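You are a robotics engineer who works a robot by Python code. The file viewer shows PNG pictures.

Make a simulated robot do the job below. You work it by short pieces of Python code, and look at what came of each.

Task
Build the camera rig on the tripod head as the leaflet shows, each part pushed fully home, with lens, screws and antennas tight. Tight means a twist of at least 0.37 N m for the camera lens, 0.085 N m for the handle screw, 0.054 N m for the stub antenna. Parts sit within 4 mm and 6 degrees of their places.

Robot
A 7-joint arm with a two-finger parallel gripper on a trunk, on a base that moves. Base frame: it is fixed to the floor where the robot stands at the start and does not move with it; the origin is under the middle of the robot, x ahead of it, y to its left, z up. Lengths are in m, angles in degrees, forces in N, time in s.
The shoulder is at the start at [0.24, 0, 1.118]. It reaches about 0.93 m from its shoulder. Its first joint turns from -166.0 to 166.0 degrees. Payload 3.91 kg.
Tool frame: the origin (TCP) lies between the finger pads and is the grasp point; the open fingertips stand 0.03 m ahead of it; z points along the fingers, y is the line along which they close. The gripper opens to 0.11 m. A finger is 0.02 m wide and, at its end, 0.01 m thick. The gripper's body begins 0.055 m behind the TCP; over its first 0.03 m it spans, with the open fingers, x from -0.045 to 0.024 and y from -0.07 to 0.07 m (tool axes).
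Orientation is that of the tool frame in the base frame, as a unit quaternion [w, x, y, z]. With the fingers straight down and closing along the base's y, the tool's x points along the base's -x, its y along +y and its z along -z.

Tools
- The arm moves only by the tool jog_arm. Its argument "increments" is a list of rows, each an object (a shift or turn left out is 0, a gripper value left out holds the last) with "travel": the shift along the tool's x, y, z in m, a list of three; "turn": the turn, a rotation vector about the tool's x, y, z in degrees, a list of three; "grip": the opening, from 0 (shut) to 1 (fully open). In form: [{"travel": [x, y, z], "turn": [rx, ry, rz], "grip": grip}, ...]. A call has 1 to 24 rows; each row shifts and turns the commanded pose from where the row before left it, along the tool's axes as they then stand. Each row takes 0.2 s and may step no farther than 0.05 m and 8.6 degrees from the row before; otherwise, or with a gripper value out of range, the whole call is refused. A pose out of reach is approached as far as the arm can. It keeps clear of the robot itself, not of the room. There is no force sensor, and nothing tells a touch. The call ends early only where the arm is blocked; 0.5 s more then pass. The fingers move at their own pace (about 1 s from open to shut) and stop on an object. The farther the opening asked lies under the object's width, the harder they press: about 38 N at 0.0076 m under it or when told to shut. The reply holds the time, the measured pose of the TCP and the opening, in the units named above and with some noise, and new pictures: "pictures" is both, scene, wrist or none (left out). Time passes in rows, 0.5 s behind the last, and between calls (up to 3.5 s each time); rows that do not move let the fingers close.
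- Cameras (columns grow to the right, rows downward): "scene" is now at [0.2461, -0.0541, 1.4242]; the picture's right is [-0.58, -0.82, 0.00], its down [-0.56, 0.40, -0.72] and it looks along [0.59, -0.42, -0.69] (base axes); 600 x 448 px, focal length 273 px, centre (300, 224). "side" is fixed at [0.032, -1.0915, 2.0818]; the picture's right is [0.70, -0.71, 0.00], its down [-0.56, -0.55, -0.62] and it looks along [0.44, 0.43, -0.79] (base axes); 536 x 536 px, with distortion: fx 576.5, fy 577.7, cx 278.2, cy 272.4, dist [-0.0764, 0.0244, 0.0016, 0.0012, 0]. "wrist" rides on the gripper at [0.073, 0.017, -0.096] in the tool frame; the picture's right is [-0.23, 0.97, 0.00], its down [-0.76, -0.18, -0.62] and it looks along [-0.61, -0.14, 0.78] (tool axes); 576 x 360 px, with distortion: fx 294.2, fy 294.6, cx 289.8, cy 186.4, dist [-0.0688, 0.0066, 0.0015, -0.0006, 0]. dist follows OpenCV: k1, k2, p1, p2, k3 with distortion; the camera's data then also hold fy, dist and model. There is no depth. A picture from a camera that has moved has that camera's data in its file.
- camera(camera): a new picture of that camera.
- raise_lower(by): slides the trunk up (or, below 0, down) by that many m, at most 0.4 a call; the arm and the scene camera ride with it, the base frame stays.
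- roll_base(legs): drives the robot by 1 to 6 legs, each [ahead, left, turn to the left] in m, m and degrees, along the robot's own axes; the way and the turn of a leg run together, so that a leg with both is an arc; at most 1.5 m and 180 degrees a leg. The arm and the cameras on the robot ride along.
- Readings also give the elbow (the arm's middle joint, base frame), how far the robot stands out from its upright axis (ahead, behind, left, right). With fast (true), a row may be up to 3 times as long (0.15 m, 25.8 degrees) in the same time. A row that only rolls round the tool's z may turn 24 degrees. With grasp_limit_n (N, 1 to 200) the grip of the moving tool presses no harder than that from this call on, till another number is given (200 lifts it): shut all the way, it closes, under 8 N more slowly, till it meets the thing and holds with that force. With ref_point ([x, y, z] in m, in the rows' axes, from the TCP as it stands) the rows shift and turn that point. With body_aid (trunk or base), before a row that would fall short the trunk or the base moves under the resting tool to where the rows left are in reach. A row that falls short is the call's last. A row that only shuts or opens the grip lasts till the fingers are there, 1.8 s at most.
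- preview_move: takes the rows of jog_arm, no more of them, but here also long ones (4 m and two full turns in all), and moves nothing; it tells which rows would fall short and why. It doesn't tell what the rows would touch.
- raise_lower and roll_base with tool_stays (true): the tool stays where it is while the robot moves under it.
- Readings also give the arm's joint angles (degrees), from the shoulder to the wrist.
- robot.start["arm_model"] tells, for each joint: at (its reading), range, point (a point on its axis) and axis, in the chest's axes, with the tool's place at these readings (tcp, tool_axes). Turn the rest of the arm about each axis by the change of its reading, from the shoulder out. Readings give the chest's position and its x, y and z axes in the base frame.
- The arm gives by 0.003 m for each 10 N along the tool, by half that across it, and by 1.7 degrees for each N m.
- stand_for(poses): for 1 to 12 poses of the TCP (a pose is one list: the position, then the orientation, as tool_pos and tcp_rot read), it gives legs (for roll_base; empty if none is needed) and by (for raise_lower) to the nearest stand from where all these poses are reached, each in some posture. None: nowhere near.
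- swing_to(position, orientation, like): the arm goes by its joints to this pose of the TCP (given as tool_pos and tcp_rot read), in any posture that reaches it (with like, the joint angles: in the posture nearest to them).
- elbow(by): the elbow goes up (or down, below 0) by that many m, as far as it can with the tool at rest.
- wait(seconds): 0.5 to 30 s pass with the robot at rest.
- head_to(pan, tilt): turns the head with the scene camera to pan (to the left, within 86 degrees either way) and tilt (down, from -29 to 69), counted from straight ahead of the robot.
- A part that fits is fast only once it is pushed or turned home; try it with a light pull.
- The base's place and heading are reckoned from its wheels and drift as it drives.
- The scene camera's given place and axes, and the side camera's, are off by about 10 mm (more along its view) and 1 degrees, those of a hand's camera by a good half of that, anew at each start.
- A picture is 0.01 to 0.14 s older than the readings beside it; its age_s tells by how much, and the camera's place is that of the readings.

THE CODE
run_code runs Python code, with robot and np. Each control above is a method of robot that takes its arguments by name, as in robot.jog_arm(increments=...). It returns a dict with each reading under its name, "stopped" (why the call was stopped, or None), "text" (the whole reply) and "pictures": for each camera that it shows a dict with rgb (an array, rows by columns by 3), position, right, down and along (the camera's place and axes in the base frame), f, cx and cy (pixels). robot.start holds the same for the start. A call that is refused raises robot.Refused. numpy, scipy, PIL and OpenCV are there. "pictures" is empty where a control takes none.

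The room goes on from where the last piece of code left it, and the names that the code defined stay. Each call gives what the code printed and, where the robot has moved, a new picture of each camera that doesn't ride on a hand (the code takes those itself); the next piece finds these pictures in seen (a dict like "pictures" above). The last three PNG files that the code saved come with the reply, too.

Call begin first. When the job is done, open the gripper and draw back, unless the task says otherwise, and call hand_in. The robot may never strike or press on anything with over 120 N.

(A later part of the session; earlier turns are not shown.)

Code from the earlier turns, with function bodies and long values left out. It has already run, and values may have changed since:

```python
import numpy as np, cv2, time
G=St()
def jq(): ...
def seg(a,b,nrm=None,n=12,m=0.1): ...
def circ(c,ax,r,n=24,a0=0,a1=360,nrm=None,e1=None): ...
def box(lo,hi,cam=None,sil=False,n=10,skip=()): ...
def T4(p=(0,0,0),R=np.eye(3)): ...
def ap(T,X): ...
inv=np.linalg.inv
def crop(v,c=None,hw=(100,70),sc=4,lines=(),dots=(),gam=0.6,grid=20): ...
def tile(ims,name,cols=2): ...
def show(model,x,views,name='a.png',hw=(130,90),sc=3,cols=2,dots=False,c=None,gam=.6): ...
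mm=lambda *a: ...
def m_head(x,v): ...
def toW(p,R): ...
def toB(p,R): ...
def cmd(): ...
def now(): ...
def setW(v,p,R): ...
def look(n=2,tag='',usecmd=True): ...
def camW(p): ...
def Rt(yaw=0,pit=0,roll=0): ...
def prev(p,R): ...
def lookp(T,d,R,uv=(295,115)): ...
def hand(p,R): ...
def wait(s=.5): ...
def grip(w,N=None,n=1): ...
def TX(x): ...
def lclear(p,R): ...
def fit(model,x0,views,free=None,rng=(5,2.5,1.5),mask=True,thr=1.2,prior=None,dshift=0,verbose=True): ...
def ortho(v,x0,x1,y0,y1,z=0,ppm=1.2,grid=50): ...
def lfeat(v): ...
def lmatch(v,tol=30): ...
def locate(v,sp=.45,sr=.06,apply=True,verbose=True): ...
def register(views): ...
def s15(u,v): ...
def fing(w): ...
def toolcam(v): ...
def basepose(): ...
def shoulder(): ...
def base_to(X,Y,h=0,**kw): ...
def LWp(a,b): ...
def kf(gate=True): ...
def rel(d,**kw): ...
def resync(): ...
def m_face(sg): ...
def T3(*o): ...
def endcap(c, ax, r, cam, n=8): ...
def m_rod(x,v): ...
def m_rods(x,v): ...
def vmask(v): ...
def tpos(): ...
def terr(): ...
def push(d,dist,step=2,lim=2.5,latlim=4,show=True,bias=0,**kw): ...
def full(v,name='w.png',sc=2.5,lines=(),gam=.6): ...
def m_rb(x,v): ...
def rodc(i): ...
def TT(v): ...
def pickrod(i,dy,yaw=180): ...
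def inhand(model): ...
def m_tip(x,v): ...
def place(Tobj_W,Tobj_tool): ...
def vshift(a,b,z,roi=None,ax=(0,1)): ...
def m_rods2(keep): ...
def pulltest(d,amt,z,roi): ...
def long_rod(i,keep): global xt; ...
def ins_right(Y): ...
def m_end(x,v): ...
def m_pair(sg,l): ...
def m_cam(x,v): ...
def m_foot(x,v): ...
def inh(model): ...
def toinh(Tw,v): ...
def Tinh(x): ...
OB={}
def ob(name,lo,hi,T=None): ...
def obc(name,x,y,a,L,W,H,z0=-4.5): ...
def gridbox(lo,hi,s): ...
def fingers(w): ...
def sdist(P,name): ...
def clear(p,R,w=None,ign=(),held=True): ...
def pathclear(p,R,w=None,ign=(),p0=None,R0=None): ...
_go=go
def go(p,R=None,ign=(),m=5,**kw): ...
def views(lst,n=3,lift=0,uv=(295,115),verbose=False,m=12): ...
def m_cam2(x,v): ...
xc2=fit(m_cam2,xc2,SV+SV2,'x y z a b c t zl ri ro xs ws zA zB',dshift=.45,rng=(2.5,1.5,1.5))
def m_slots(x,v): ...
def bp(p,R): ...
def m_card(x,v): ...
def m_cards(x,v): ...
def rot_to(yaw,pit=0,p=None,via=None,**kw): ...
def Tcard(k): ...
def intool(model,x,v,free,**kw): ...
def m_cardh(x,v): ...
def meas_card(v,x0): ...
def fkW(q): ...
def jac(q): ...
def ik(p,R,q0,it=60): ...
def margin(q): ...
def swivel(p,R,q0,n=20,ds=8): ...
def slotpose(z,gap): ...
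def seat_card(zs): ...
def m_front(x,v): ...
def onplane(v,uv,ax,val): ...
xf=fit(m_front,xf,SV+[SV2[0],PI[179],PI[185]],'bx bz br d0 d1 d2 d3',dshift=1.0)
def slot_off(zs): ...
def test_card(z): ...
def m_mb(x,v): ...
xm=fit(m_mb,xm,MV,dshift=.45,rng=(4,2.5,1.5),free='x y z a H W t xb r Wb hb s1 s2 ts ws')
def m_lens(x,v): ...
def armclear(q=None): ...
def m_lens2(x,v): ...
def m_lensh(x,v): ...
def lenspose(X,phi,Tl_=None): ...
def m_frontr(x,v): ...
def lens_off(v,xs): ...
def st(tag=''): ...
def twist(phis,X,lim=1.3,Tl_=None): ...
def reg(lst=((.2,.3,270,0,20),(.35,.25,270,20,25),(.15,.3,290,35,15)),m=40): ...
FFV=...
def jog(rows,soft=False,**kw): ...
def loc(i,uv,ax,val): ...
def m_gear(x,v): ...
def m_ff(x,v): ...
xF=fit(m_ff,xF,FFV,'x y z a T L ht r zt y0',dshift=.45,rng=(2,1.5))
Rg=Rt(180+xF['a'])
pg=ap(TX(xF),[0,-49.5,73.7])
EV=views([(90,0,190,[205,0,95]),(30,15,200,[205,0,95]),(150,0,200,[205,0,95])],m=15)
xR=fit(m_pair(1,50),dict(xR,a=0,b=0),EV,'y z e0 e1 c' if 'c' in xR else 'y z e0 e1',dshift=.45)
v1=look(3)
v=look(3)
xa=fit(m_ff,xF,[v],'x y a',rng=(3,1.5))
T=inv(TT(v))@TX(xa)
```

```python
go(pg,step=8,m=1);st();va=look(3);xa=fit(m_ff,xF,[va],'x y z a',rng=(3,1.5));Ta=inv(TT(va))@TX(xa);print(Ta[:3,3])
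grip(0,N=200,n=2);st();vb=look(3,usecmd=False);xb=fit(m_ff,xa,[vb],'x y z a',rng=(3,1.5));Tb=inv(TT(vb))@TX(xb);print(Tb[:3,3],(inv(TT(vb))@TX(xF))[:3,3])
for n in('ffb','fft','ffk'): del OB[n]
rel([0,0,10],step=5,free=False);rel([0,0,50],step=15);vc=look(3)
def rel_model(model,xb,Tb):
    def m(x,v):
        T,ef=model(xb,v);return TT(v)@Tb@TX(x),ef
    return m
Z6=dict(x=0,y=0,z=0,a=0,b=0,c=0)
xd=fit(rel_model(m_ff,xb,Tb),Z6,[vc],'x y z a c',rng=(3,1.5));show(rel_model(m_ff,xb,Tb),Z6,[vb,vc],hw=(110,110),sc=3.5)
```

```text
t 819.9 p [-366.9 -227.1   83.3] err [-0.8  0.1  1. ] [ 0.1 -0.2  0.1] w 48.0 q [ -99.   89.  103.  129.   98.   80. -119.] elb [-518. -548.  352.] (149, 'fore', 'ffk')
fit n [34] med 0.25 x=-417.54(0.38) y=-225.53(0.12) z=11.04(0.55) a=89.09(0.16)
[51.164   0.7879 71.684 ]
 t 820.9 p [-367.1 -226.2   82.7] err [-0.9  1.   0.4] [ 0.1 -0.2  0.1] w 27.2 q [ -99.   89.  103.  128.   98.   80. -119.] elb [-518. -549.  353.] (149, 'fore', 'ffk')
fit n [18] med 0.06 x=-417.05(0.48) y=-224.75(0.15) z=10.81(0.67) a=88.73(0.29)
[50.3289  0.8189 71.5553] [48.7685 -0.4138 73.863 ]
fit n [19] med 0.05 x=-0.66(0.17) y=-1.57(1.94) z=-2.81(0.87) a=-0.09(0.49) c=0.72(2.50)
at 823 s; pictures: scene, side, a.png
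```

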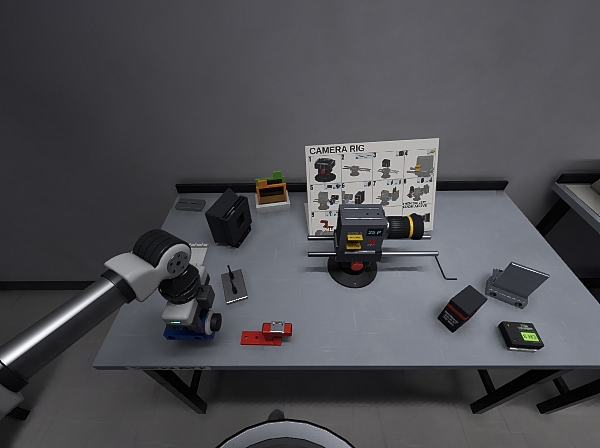

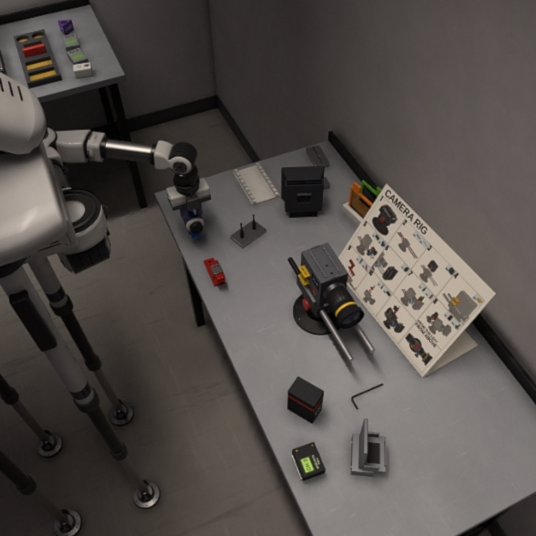

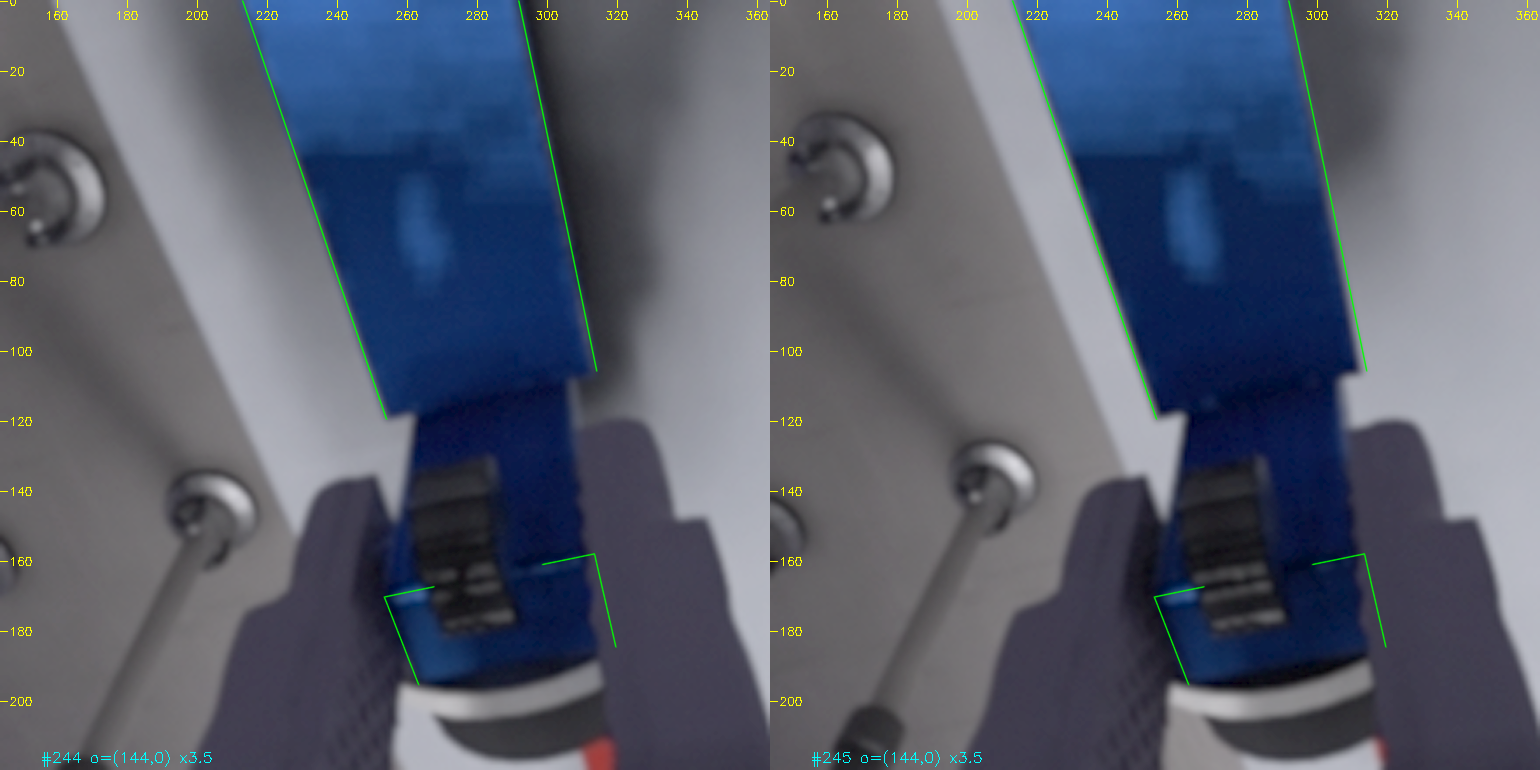

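```python
import inspect
st()
print(G.p, G.R)
print(G.held, G.ign)
print(list(OB.keys()))
print(xF, xR, xc2, xf, xm)
```

```text
t 823.1 p [-366.1 -226.3  140.9] err [-0.   0.8 -1.1] [ 0.1 -0.3  0.1] w 27.2 q [-100.   92.   96.  130.   92.   84. -119.] elb [-519. -554.  381.] (221, 'fore', 'handle')
[-366.0277 -227.2809  142.2056] [[-0.9997  0.0256  0.    ]
 [ 0.0256  0.9997  0.    ]
 [ 0.      0.     -1.    ]]
None ()
['table', 'wall', 'lip', 'head', 'neck', 'foot', 'body', 'ring', 'rodRf', 'rodLf', 'rodRn', 'rodLn', 'leaflet', 'matte', 'filters', 'screws', 'rack', 'ants', 'handle', 'battery', 'rx', 'bplate', 'key', 'cardholder', 'cardB', 'cardA', 'table2', 'leaf2', 'lens', 'lensf']
{'x': -415.511487885037, 'y': -226.01481867210353, 'z': 8.505621530804266, 'a': 88.53438387266601, 'T': 35.57820682602488, 'L': 89.13977271833966, 'hb': 13.6, 'ht': 13.586351592965954, 'r': 7.57612941825152, 'Tt': 27.246437111854664, 'y0': -45.869883300401916, 'y1': -60.96995473701365, 'zt': 64.15127798884784} {'x': 0, 'y': 0.7187864636100445, 'z': 95.45584744741316, 'a': 0, 'b': 0, 'r': 7.430578727598965, 'S': 60.00651974536618, 'e0': 215.4570898319858, 'e1': 215.497117181748} {'x': 0.580349950288718, 'y': -0.008980862294128245, 'z': 215.65905339246387, 'a': -0.20419331216912778, 'L': 109.00053162498705, 'W': 75.25842237142326, 'H': 99.02147815331632, 'h1': 37.87690406405182, 'h2': 11.92812566424726, 'rh': 2.702330649697063, 't': 7.77921042865172, 'zl': -47.51341934136532, 'ri': 21.71886531546804, 'ro': 29.170858407657914, 'b': 0.18235079888673855, 'c': 0.1620489876189141, 'xs': -19.81236347786154, 'ws': 37.15655736274348, 'hs': 5.5, 'zA': -36.787040181944676, 'zB': -68.57513650092363} {'x': 0.580349950288718, 'y': -0.008980862294128245, 'z': 215.65905339246387, 'a': -0.20419331216912778,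 'L': 109.00053162498705, 'W': 75.25842237142326, 'H': 99.02147815331632, 'h1': 37.87690406405182, 'h2': 11.92812566424726, 'rh': 2.702330649697063, 't': 7.77921042865172, 'zl': -47.51341934136532, 'ri': 21.71886531546804, 'ro': 29.170858407657914, 'b': 0.18235079888673855, 'c': 0.1620489876189141, 'xs': -19.81236347786154, 'ws': 37.15655736274348, 'hs': 5.5, 'zA': -36.787040181944676, 'zB': -68.57513650092363, 'bx': 26.9239636539458, 'bz': -57.69312792734405, 'br': 8.392207472726945, 'd0': 8.16027377998182, 'd1': 47.65811246338999, 'd2': -11.684145099590472, 'd3': -39.774086214042356} {'x': -343.47119102830015, 'y': 117.52575341062246, 'z': 9.5, 'a': 158.4283261739304, 'H': 122.33558916214784, 'W': 115.6814847115548, 't': 26, 'z0': 15, 'xb': 0, 'r': 7.8, 'Wb': 86, 'hb': 14, 's1': 7.381909270732613, 's2': 18.48780207339521, 'ts': 7.858875201959079, 'ws': 106.40477881357484}
at 823 s; pictures: none, as the robot has not moved
```

```python
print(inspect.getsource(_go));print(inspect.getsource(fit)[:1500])
Tff=inv(TT(vb))@TX(xF);print(Tff.round(3));print(Tb.round(3))
Tff[:3,3]=[49.3,0.4,73.5]
Pff=np.vstack([gridbox([-17.8,-44.6,-13.6],[17.8,44.6,13.6],6),gridbox([-14,-61,-13],[14,-45.9,64],6),gridbox([-25.5,-68,19],[25.5,-62,70],6),gridbox([-18,-86,27],[18,-68,63],6)])
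G.held=ap(Tff,Pff)
pw,Rw=place(T4([245,0.6,95.5],np.eye(3)),Tff);print(pw,Rw)
print(prev(pw,Rw)); print(prev(pw+[-150,0,0],Rw))
v=look();full(v)
```

```text
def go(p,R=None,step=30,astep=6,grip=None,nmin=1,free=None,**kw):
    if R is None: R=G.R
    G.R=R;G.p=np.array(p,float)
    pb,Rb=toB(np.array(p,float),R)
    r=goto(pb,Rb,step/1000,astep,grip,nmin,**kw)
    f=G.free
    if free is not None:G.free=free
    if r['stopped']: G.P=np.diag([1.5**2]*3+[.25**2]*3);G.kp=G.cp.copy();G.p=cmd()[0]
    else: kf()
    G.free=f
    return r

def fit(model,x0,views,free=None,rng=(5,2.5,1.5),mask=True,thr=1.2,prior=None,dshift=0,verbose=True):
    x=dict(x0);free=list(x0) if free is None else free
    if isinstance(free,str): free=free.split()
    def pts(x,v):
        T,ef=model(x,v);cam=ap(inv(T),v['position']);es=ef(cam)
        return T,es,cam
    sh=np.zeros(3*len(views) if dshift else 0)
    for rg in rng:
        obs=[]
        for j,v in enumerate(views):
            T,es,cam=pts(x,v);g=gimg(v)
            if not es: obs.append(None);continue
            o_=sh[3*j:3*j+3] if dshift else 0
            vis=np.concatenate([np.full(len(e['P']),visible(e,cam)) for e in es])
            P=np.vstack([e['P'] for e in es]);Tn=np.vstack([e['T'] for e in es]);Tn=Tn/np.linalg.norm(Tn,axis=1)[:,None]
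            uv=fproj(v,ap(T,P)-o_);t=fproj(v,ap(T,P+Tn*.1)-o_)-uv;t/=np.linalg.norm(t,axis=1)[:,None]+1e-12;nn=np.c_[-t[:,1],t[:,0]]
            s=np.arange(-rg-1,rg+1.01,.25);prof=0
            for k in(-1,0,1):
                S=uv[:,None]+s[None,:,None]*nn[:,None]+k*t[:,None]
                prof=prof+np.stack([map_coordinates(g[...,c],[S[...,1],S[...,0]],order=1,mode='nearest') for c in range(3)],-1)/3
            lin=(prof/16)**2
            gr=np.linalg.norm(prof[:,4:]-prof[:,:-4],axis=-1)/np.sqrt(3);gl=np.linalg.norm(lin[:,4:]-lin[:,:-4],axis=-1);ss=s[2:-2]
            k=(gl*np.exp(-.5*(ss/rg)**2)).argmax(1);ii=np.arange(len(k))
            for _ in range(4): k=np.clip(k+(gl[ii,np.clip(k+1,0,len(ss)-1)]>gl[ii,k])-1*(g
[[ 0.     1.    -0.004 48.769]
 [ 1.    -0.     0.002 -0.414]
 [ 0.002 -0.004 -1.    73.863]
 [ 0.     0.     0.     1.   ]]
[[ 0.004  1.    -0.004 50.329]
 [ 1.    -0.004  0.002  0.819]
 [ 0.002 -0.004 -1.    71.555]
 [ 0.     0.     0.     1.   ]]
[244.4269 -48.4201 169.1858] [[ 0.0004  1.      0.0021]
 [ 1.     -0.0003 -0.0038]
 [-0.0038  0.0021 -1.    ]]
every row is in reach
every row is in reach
at 823 s; pictures: scene, side, w.png
```

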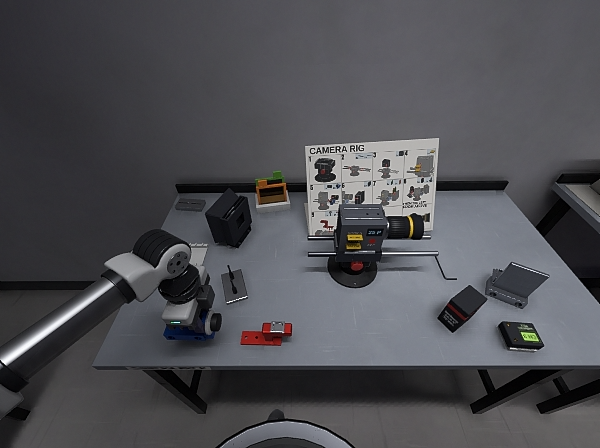

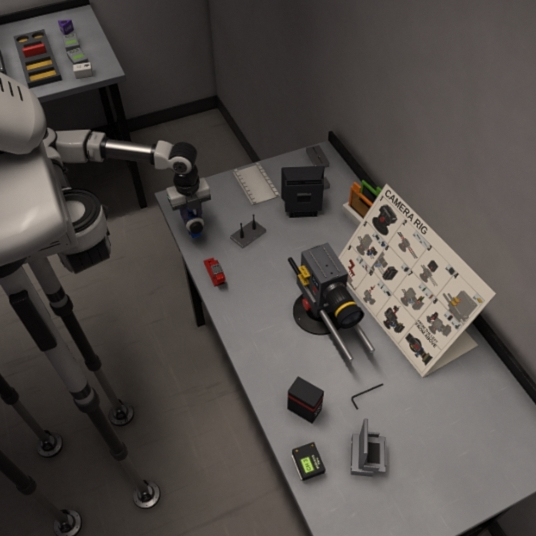

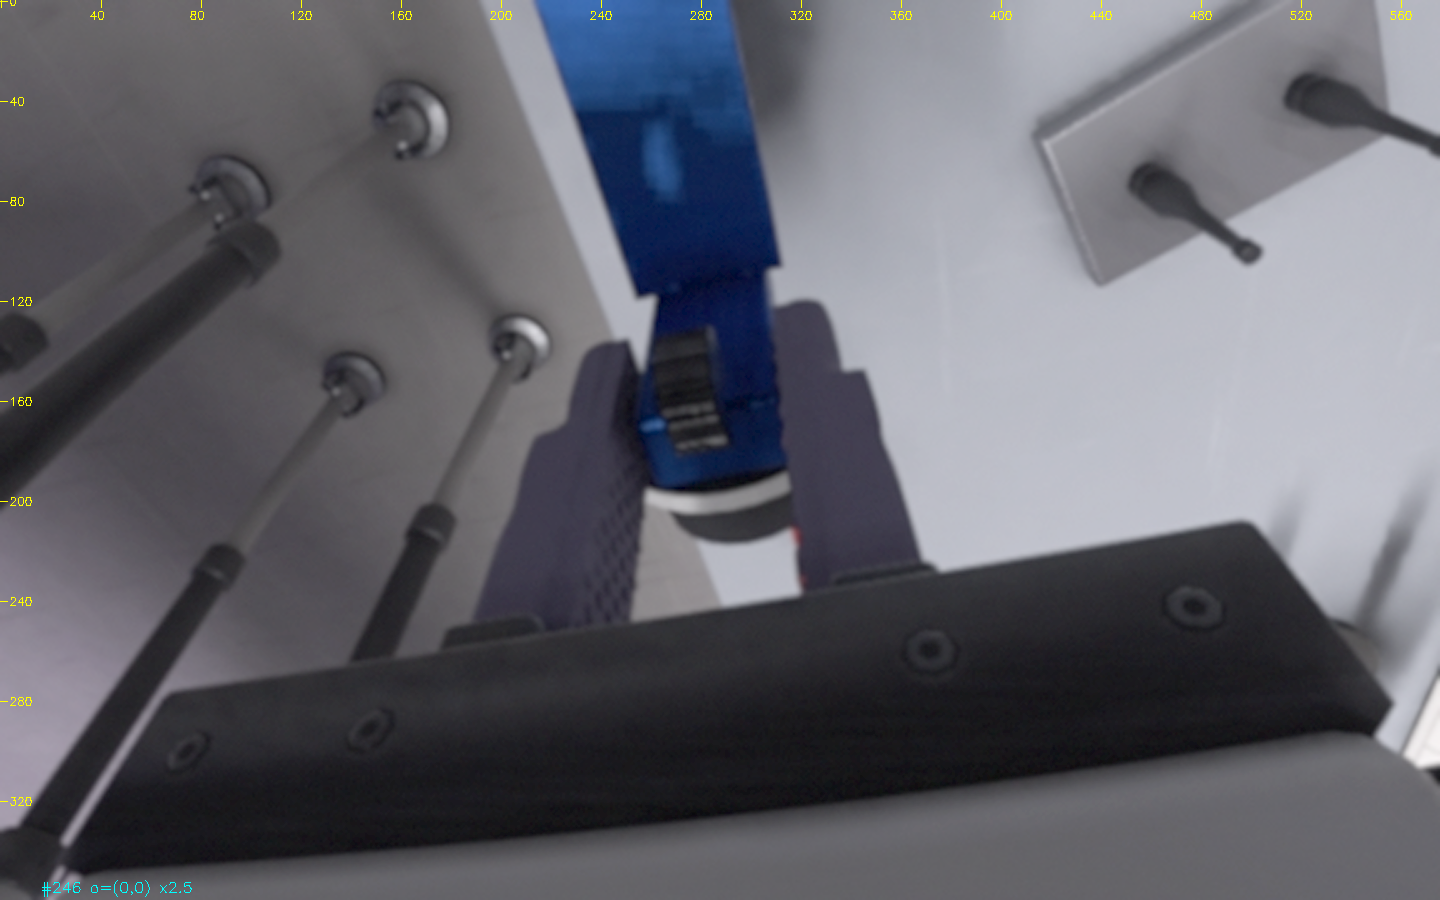

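```python
go([-366,-227,290]);st()
go([-150,-230,340],Rt(230));st()
go([120,-200,340],Rw);st()
go([275,-48.4,300],Rw);st()
go([275,-48.4,200],Rw);wait();st()
v=look(3);full(v)
```

```text
t 824.6 p [-365.2 -224.5  290.9] err [0.8 2.2 0.8] [ 0. -0.  0.] w 27.2 q [-100.  101.   75.  126.   72.   95. -118.] elb [-511. -553.  452.] (354, 'upper', 'handle')
 t 826.6 p [-149.7 -230.2  339.2] err [ 0.3 -0.2 -0.7] [-0.1  0.2 -0.2] w 27.2 q [ -73.  110.   64.  133.   58.   94. -116.] elb [-467. -399.  500.] (329, 'fore', 'body')
 t 829.2 p [ 118.6 -199.6  341.7] err [-1.2  0.4  1.5] [-0.1  0.2 -0.2] w 27.2 q [-20. 111.  76. 111.  65.  95. -94.] elb [-240. -204.  501.] (285, 'fore', 'body')
 t 831.4 p [274.7 -50.2 299.7] err [-0.3 -1.5 -0.2] [-0.1  0.2 -0.2] w 27.2 q [ 11. 104.  91.  59.  77.  96. -71.] elb [ -54. -194.  455.] (215, 'fore', 'body')
 t 833.2 p [275.3 -48.5 199.5] err [ 0.3 -0.1 -0.4] [-0.1  0.2 -0.2] w 27.2 q [ 10.  97.  95.  64.  81.  88. -73.] elb [ -59. -183.  408.] (150, 'fore', 'body')
at 833 s; pictures: scene, side, w.png
```

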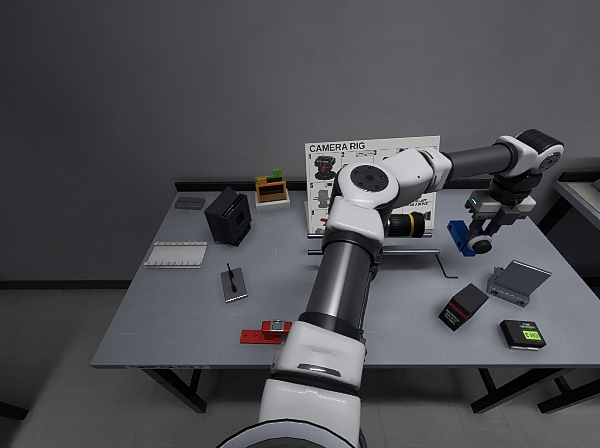

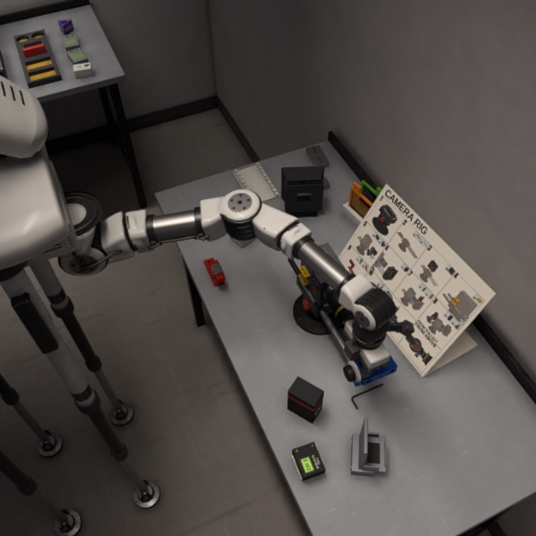

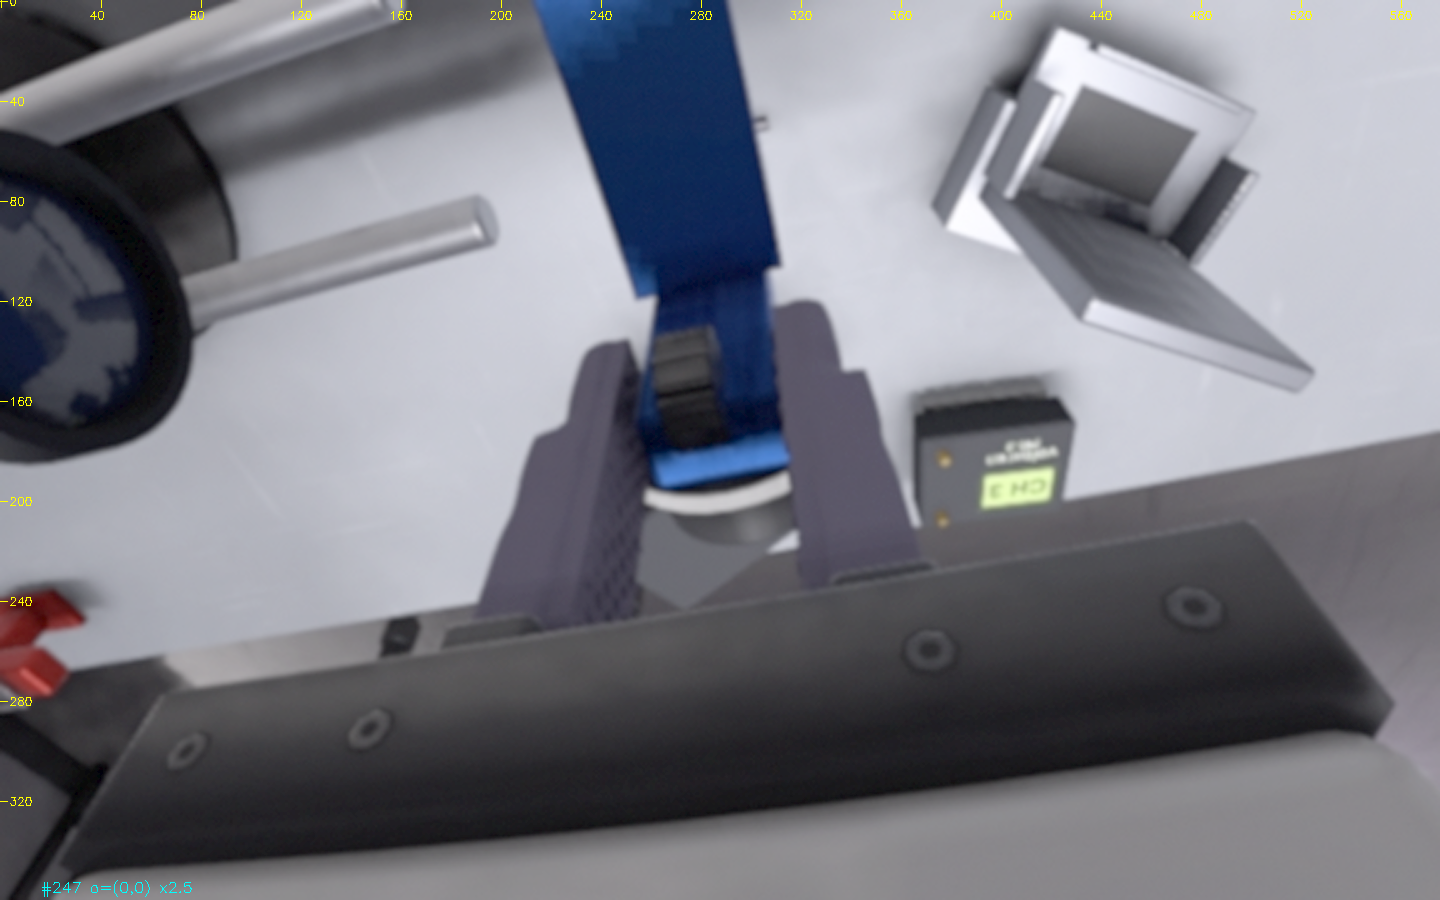

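```python
vs=[v]
for p in ([265,-20,205],[255,-10,172],[250,-48.4,169.2]):
    go(p,Rw);wait();vs.append(look(3));st()
xR2=fit(m_pair,xR,vs,'y z e0 e1',rng=(4,2,1.2))
for w in vs: fit(m_pair,xR2,[w],'y z',rng=(2,1.2),prior={'z':(xR2['z'],1)})
show(m_pair,xR2,vs,hw=(150,100),sc=3,c=(190,100))
```

```text
t 834.5 p [265.4 -19.5 204.4] err [ 0.4  0.4 -0.6] [-0.1  0.1 -0.2] w 27.2 q [ 11.  97.  95.  58.  81.  89. -68.] elb [ -56. -184.  407.] (146, 'fore', 'body')
 t 836.1 p [256.  -10.9 170.8] err [ 1.  -0.8 -1.1] [-0.1  0.  -0.2] w 27.2 q [  9.  95.  97.  58.  82.  87. -67.] elb [ -63. -181.  392.] (120, 'fore', 'body')
 t 837.5 p [251.  -48.4 171. ] err [0.9 0.  1.6] [-0.1  0.1 -0.2] w 27.2 q [  6.  96.  97.  70.  82.  86. -74.] elb [ -87. -176.  397.] (125, 'fore', 'body')
Traceback (most recent call last):
  File "code106", line 4, in <module>
    xR2=fit(m_pair,xR,vs,'y z e0 e1',rng=(4,2,1.2))
  File "code19", line 47, in fit
    T,es,cam=pts(x,v);g=gimg(v)
             ~~~^^^^^
  File "code19", line 41, in pts
    T,ef=model(x,v);cam=ap(inv(T),v['position']);es=ef(cam)
    ^^^^
TypeError: cannot unpack non-iterable function object
at 837 s; pictures: scene, side
```

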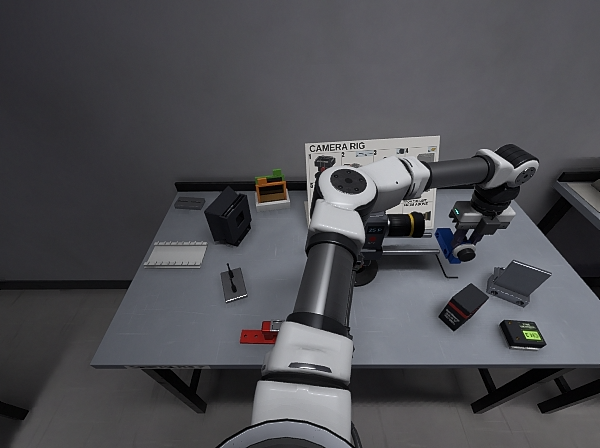

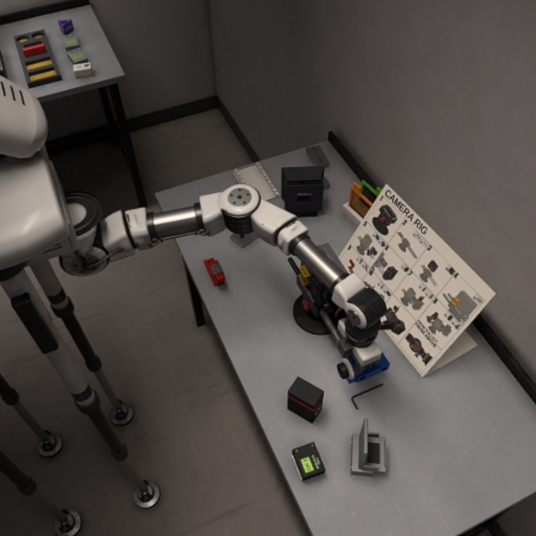

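```python
mp=m_pair(1,45)
xR2=fit(mp,xR,vs,'y z e0 e1',rng=(4,2,1.2))
for w in vs: fit(mp,xR2,[w],'y z e0',rng=(2,1.2),prior={'z':(xR2['z'],1)})
show(mp,xR2,vs,hw=(150,100),sc=3,c=(190,100))
```

```text
fit n [69, 94, 71, 67] med 0.27 y=0.26(0.05) z=94.43(0.17) e0=215.00(0.11) e1=214.88(0.35)
fit n [69] med 0.06 y=0.16(0.07) z=93.46(0.32) e0=214.50(0.19)
fit n [95] med 0.10 y=0.74(0.07) z=96.01(0.28) e0=215.41(0.19)
fit n [71] med 0.21 y=0.48(0.10) z=94.70(0.28) e0=214.98(50.00)
fit n [67] med 0.06 y=-0.08(0.06) z=93.92(0.24) e0=214.98(0.15)
at 837 s; pictures: a.png
```

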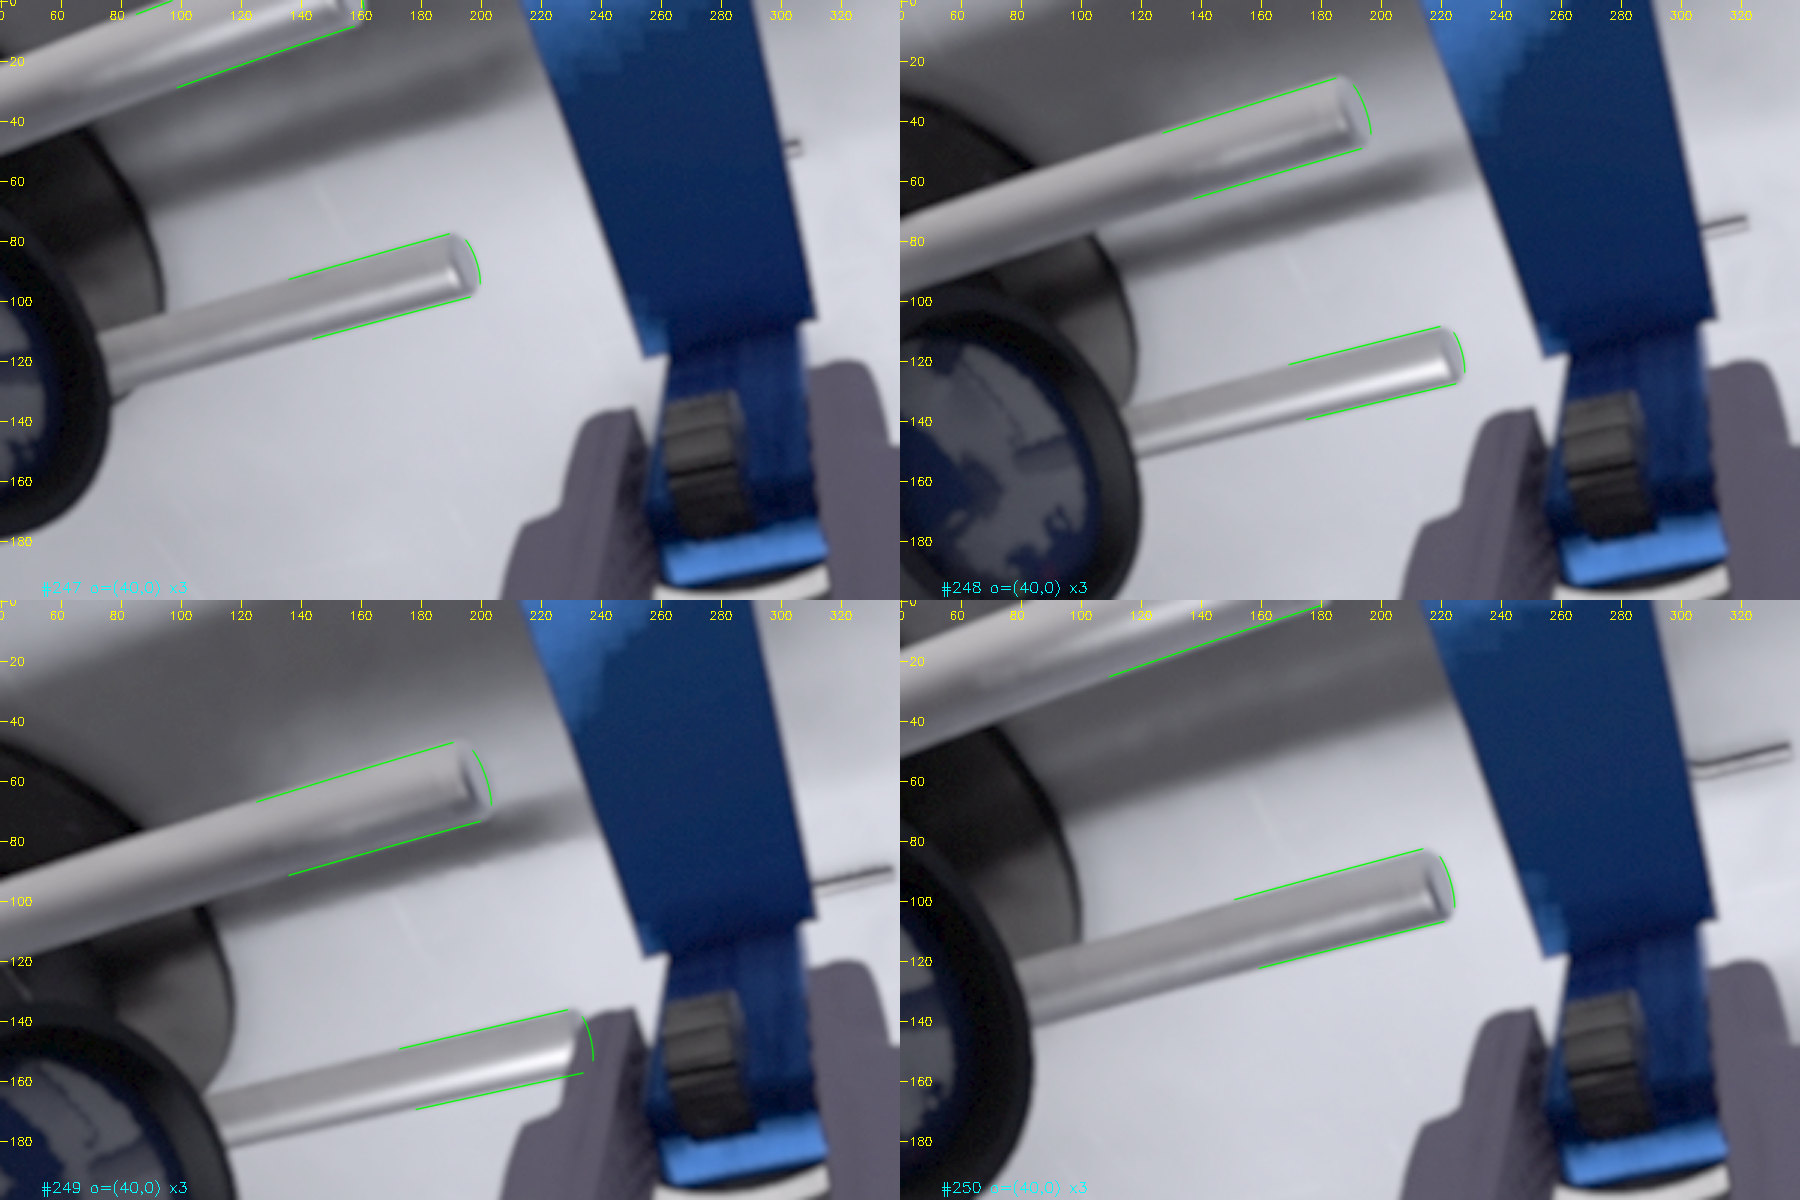

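```python
pw,Rw=place(T4([237,0.35,95.0],np.eye(3)),Tff)
G.ign=('held:rodRf','held:rodRn')
go(pw,Rw,step=8);wait();st()
ok=push([-1,0,0],16,step=2,lim=2.8);print(ok)
v=look(2,usecmd=False);full(v)
```

```text
t 838.7 p [237.9 -48.9 169.2] err [ 1.4 -0.2  0.5] [-0.1  0.1 -0.2] w 27.2 q [  3.  96.  97.  73.  82.  85. -75.] elb [-102. -173.  398.] (122, 'fore', 'body')
s 2.0 at [234.3 -47.6 168.8] lag -0.2 lat [0.  1.  0.2] rot [-0.   0.  -0.2] w 27.2
s 4.0 at [232.4 -48.1 169.4] lag 0.0 lat [0.  0.5 0.7] rot [-0.1  0.1 -0.1] w 27.2
s 6.0 at [231.6 -49.7 169.7] lag 1.2 lat [ 0.  -1.1  1. ] rot [ 0.1 -0.2 -0.2] w 27.2
s 8.0 at [227.7 -49.6 169. ] lag -0.8 lat [ 0.  -1.   0.3] rot [ 0.1 -0.  -0.2] w 27.2
s 10.0 at [226.6 -48.9 169.7] lag 0.2 lat [ 0.  -0.3  1. ] rot [ 0.1  0.  -0.2] w 27.2
s 12.0 at [225.2 -48.8 168.8] lag 0.7 lat [ 0.  -0.2  0.1] rot [ 0.2 -0.1 -0.3] w 27.2
s 14.0 at [221.9 -48.5 169.8] lag -0.5 lat [0.  0.2 1.1] rot [ 0.3 -0.2 -0.3] w 27.2
s 16.0 at [220.5 -48.8 169.9] lag 0.1 lat [ 0.  -0.2  1.2] rot [ 0.   0.1 -0.2] w 27.2
True
at 843 s; pictures: scene, side, w.png
```

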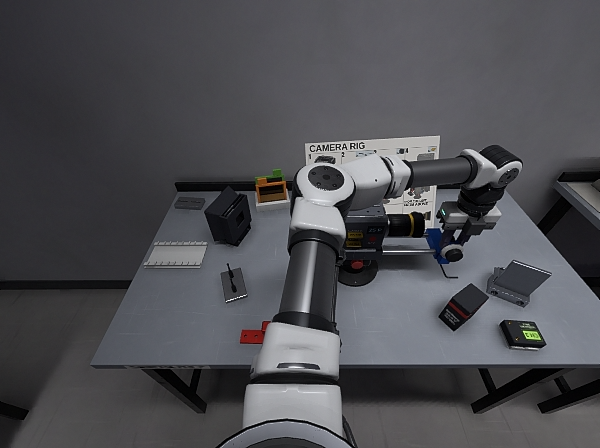

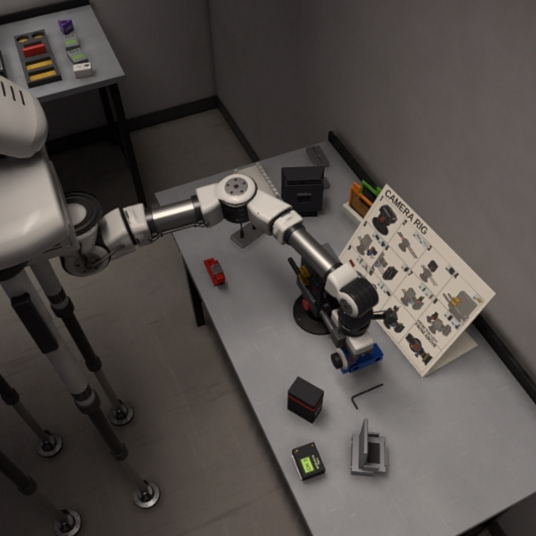

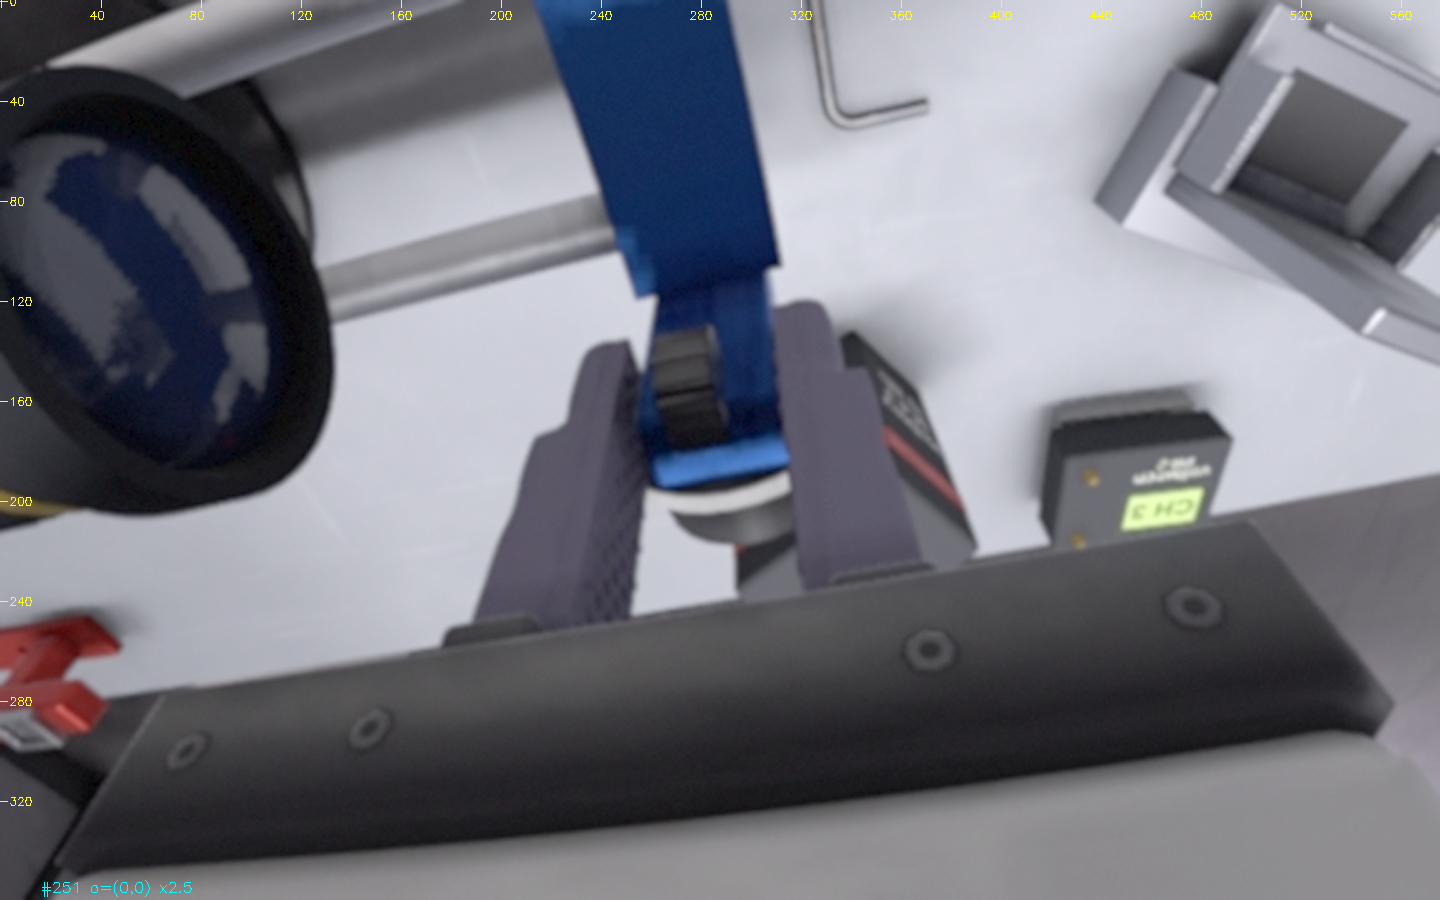

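```python
rel([0,0,0.6],free=False)
ok=push([-1,0,0],36,step=4,lim=2.8,m=2);print(ok)
v=look(3,usecmd=False);full(v)
```

```text
s 4.0 at [216.5 -48.2 168.9] lag 0.1 lat [ 0.   0.5 -0.4] rot [-0.   0.  -0.2] w 27.2
s 8.0 at [212.5 -48.9 169.2] lag 0.1 lat [ 0.  -0.3 -0.1] rot [-0.1  0.1 -0.1] w 27.2
s 12.0 at [208.6 -47.9 169.3] lag 0.1 lat [ 0.   0.8 -0. ] rot [-0.1 -0.1 -0.1] w 27.2
s 16.0 at [204.8 -48.3 169.1] lag 0.4 lat [ 0.   0.4 -0.2] rot [-0.  -0.  -0.2] w 27.2
s 20.0 at [200.2 -48.6 170.1] lag -0.2 lat [0.  0.1 0.8] rot [-0.1 -0.  -0.1] w 27.2
s 24.0 at [196.6 -48.6 169.1] lag 0.2 lat [ 0.   0.1 -0.1] rot [ 0.1 -0.1 -0.1] w 27.2
s 28.0 at [192.1 -48.4 169.2] lag -0.3 lat [ 0.   0.3 -0.1] rot [-0.   0.1 -0.2] w 27.2
s 32.0 at [188.4 -49.  169.7] lag -0.0 lat [ 0.  -0.3  0.4] rot [-0.  -0.1 -0.2] w 27.2
s 36.0 at [184.1 -49.9 169.8] lag -0.3 lat [ 0.  -1.3  0.5] rot [-0.  -0.  -0.2] w 27.2
True
at 848 s; pictures: scene, side, w.png
```

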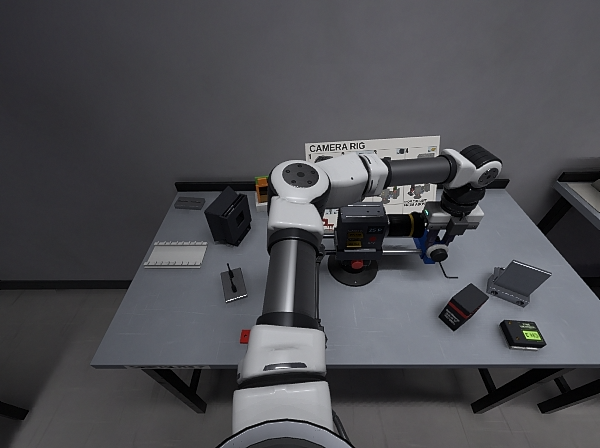

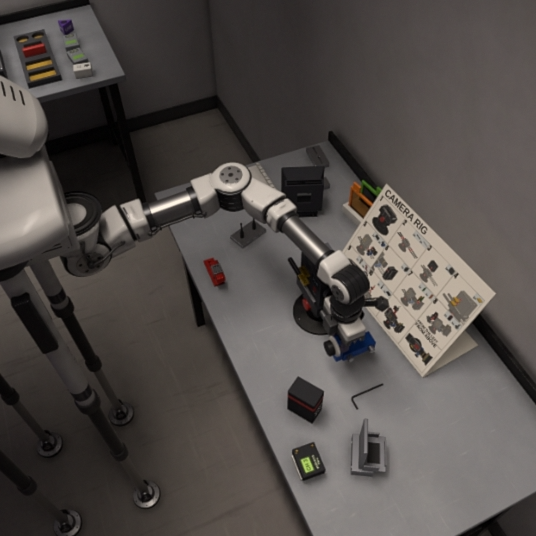

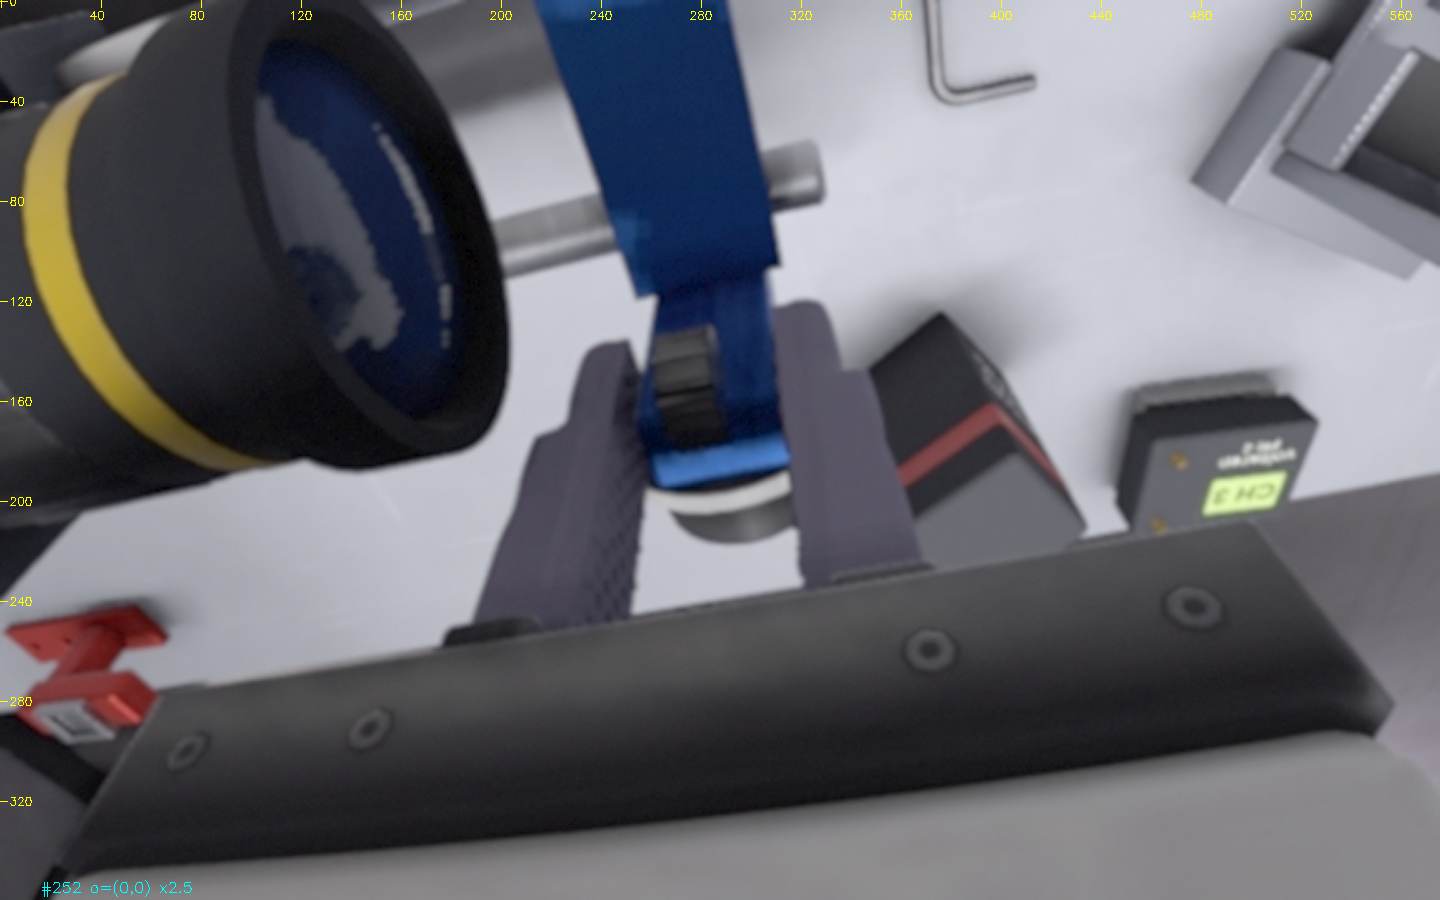

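```python
G.ign=('held:rodRf','held:rodRn','held:lens','held:lensf')
print(OB['lens'][1:],OB['lensf'][1:],clear(G.p+[-30,0,0],G.R,ign=G.ign))
ok=push([-1,0,0],12,step=4,lim=2.5,m=1)
if ok: ok=push([-1,0,0],22,step=2,lim=2.2,m=1)
print(ok)
v=look(3,usecmd=False);full(v)
```

```text
(array([ 63., -30., 138.]), array([135.,  30., 198.])) (array([135. , -32.5, 135.5]), array([154. ,  32.5, 200.5])) [(np.float64(4.0), 'fing', 'lensf'), (np.float64(6.6), 'fing', 'lens'), (np.float64(23.7), 'palm', 'lensf')]
s 4.0 at [180.6 -50.  169.4] lag 0.2 lat [ 0.  -1.4  0.1] rot [0.3 0.  0. ] w 27.2
s 8.0 at [175.6 -48.3 169.8] lag -0.8 lat [0.  0.3 0.5] rot [ 0.3 -0.1 -0.2] w 27.2
s 12.0 at [173.2 -49.3 169.1] lag 0.8 lat [ 0.  -0.6 -0.2] rot [ 0.3 -0.1 -0.2] w 27.2
s 2.0 at [172.  -49.5 169.7] lag 1.6 lat [ 0.  -0.8  0.4] rot [ 0.3 -0.2 -0.1] w 27.2
s 4.0 at [169.1 -48.7 169.4] lag 0.7 lat [0.  0.  0.1] rot [ 0.2 -0.1 -0.2] w 27.2
s 6.0 at [167.6 -49.2 168.6] lag 1.2 lat [ 0.  -0.6 -0.7] rot [ 0.3 -0.1 -0.2] w 27.2
s 8.0 at [164.6 -48.6 169.2] lag 0.2 lat [ 0.   0.  -0.1] rot [ 0.3 -0.2 -0.2] w 27.2
s 10.0 at [163.4 -49.6 169. ] lag 0.9 lat [ 0.  -0.9 -0.3] rot [ 0.4 -0.2 -0.1] w 27.2
s 12.0 at [161.7 -48.6 169.2] lag 1.3 lat [ 0.   0.1 -0.1] rot [ 0.4 -0.2 -0.2] w 27.2
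s 14.0 at [159.6 -50.4 169.6] lag 1.2 lat [ 0.  -1.7  0.4] rot [ 0.3 -0.1 -0.1] w 27.2
s 16.0 at [156.5 -48.5 169.3] lag 0.1 lat [0.  0.2 0.1] rot [ 0.1 -0.  -0.1] w 27.2
s 18.0 at [154.6 -49.2 169.3] lag 0.2 lat [ 0.  -0.5 -0. ] rot [ 0.3 -0.1 -0.2] w 27.2
s 20.0 at [153.4 -49.3 169.6] lag 0.9 lat [ 0.  -0.6  0.3] rot [ 0.3  0.  -0.2] w 27.2
s 22.0 at [150.9 -48.8 170. ] lag 0.4 lat [ 0.  -0.1  0.7] rot [-0.  -0.  -0.1] w 27.2
True
at 857 s; pictures: scene, side, w.png
```

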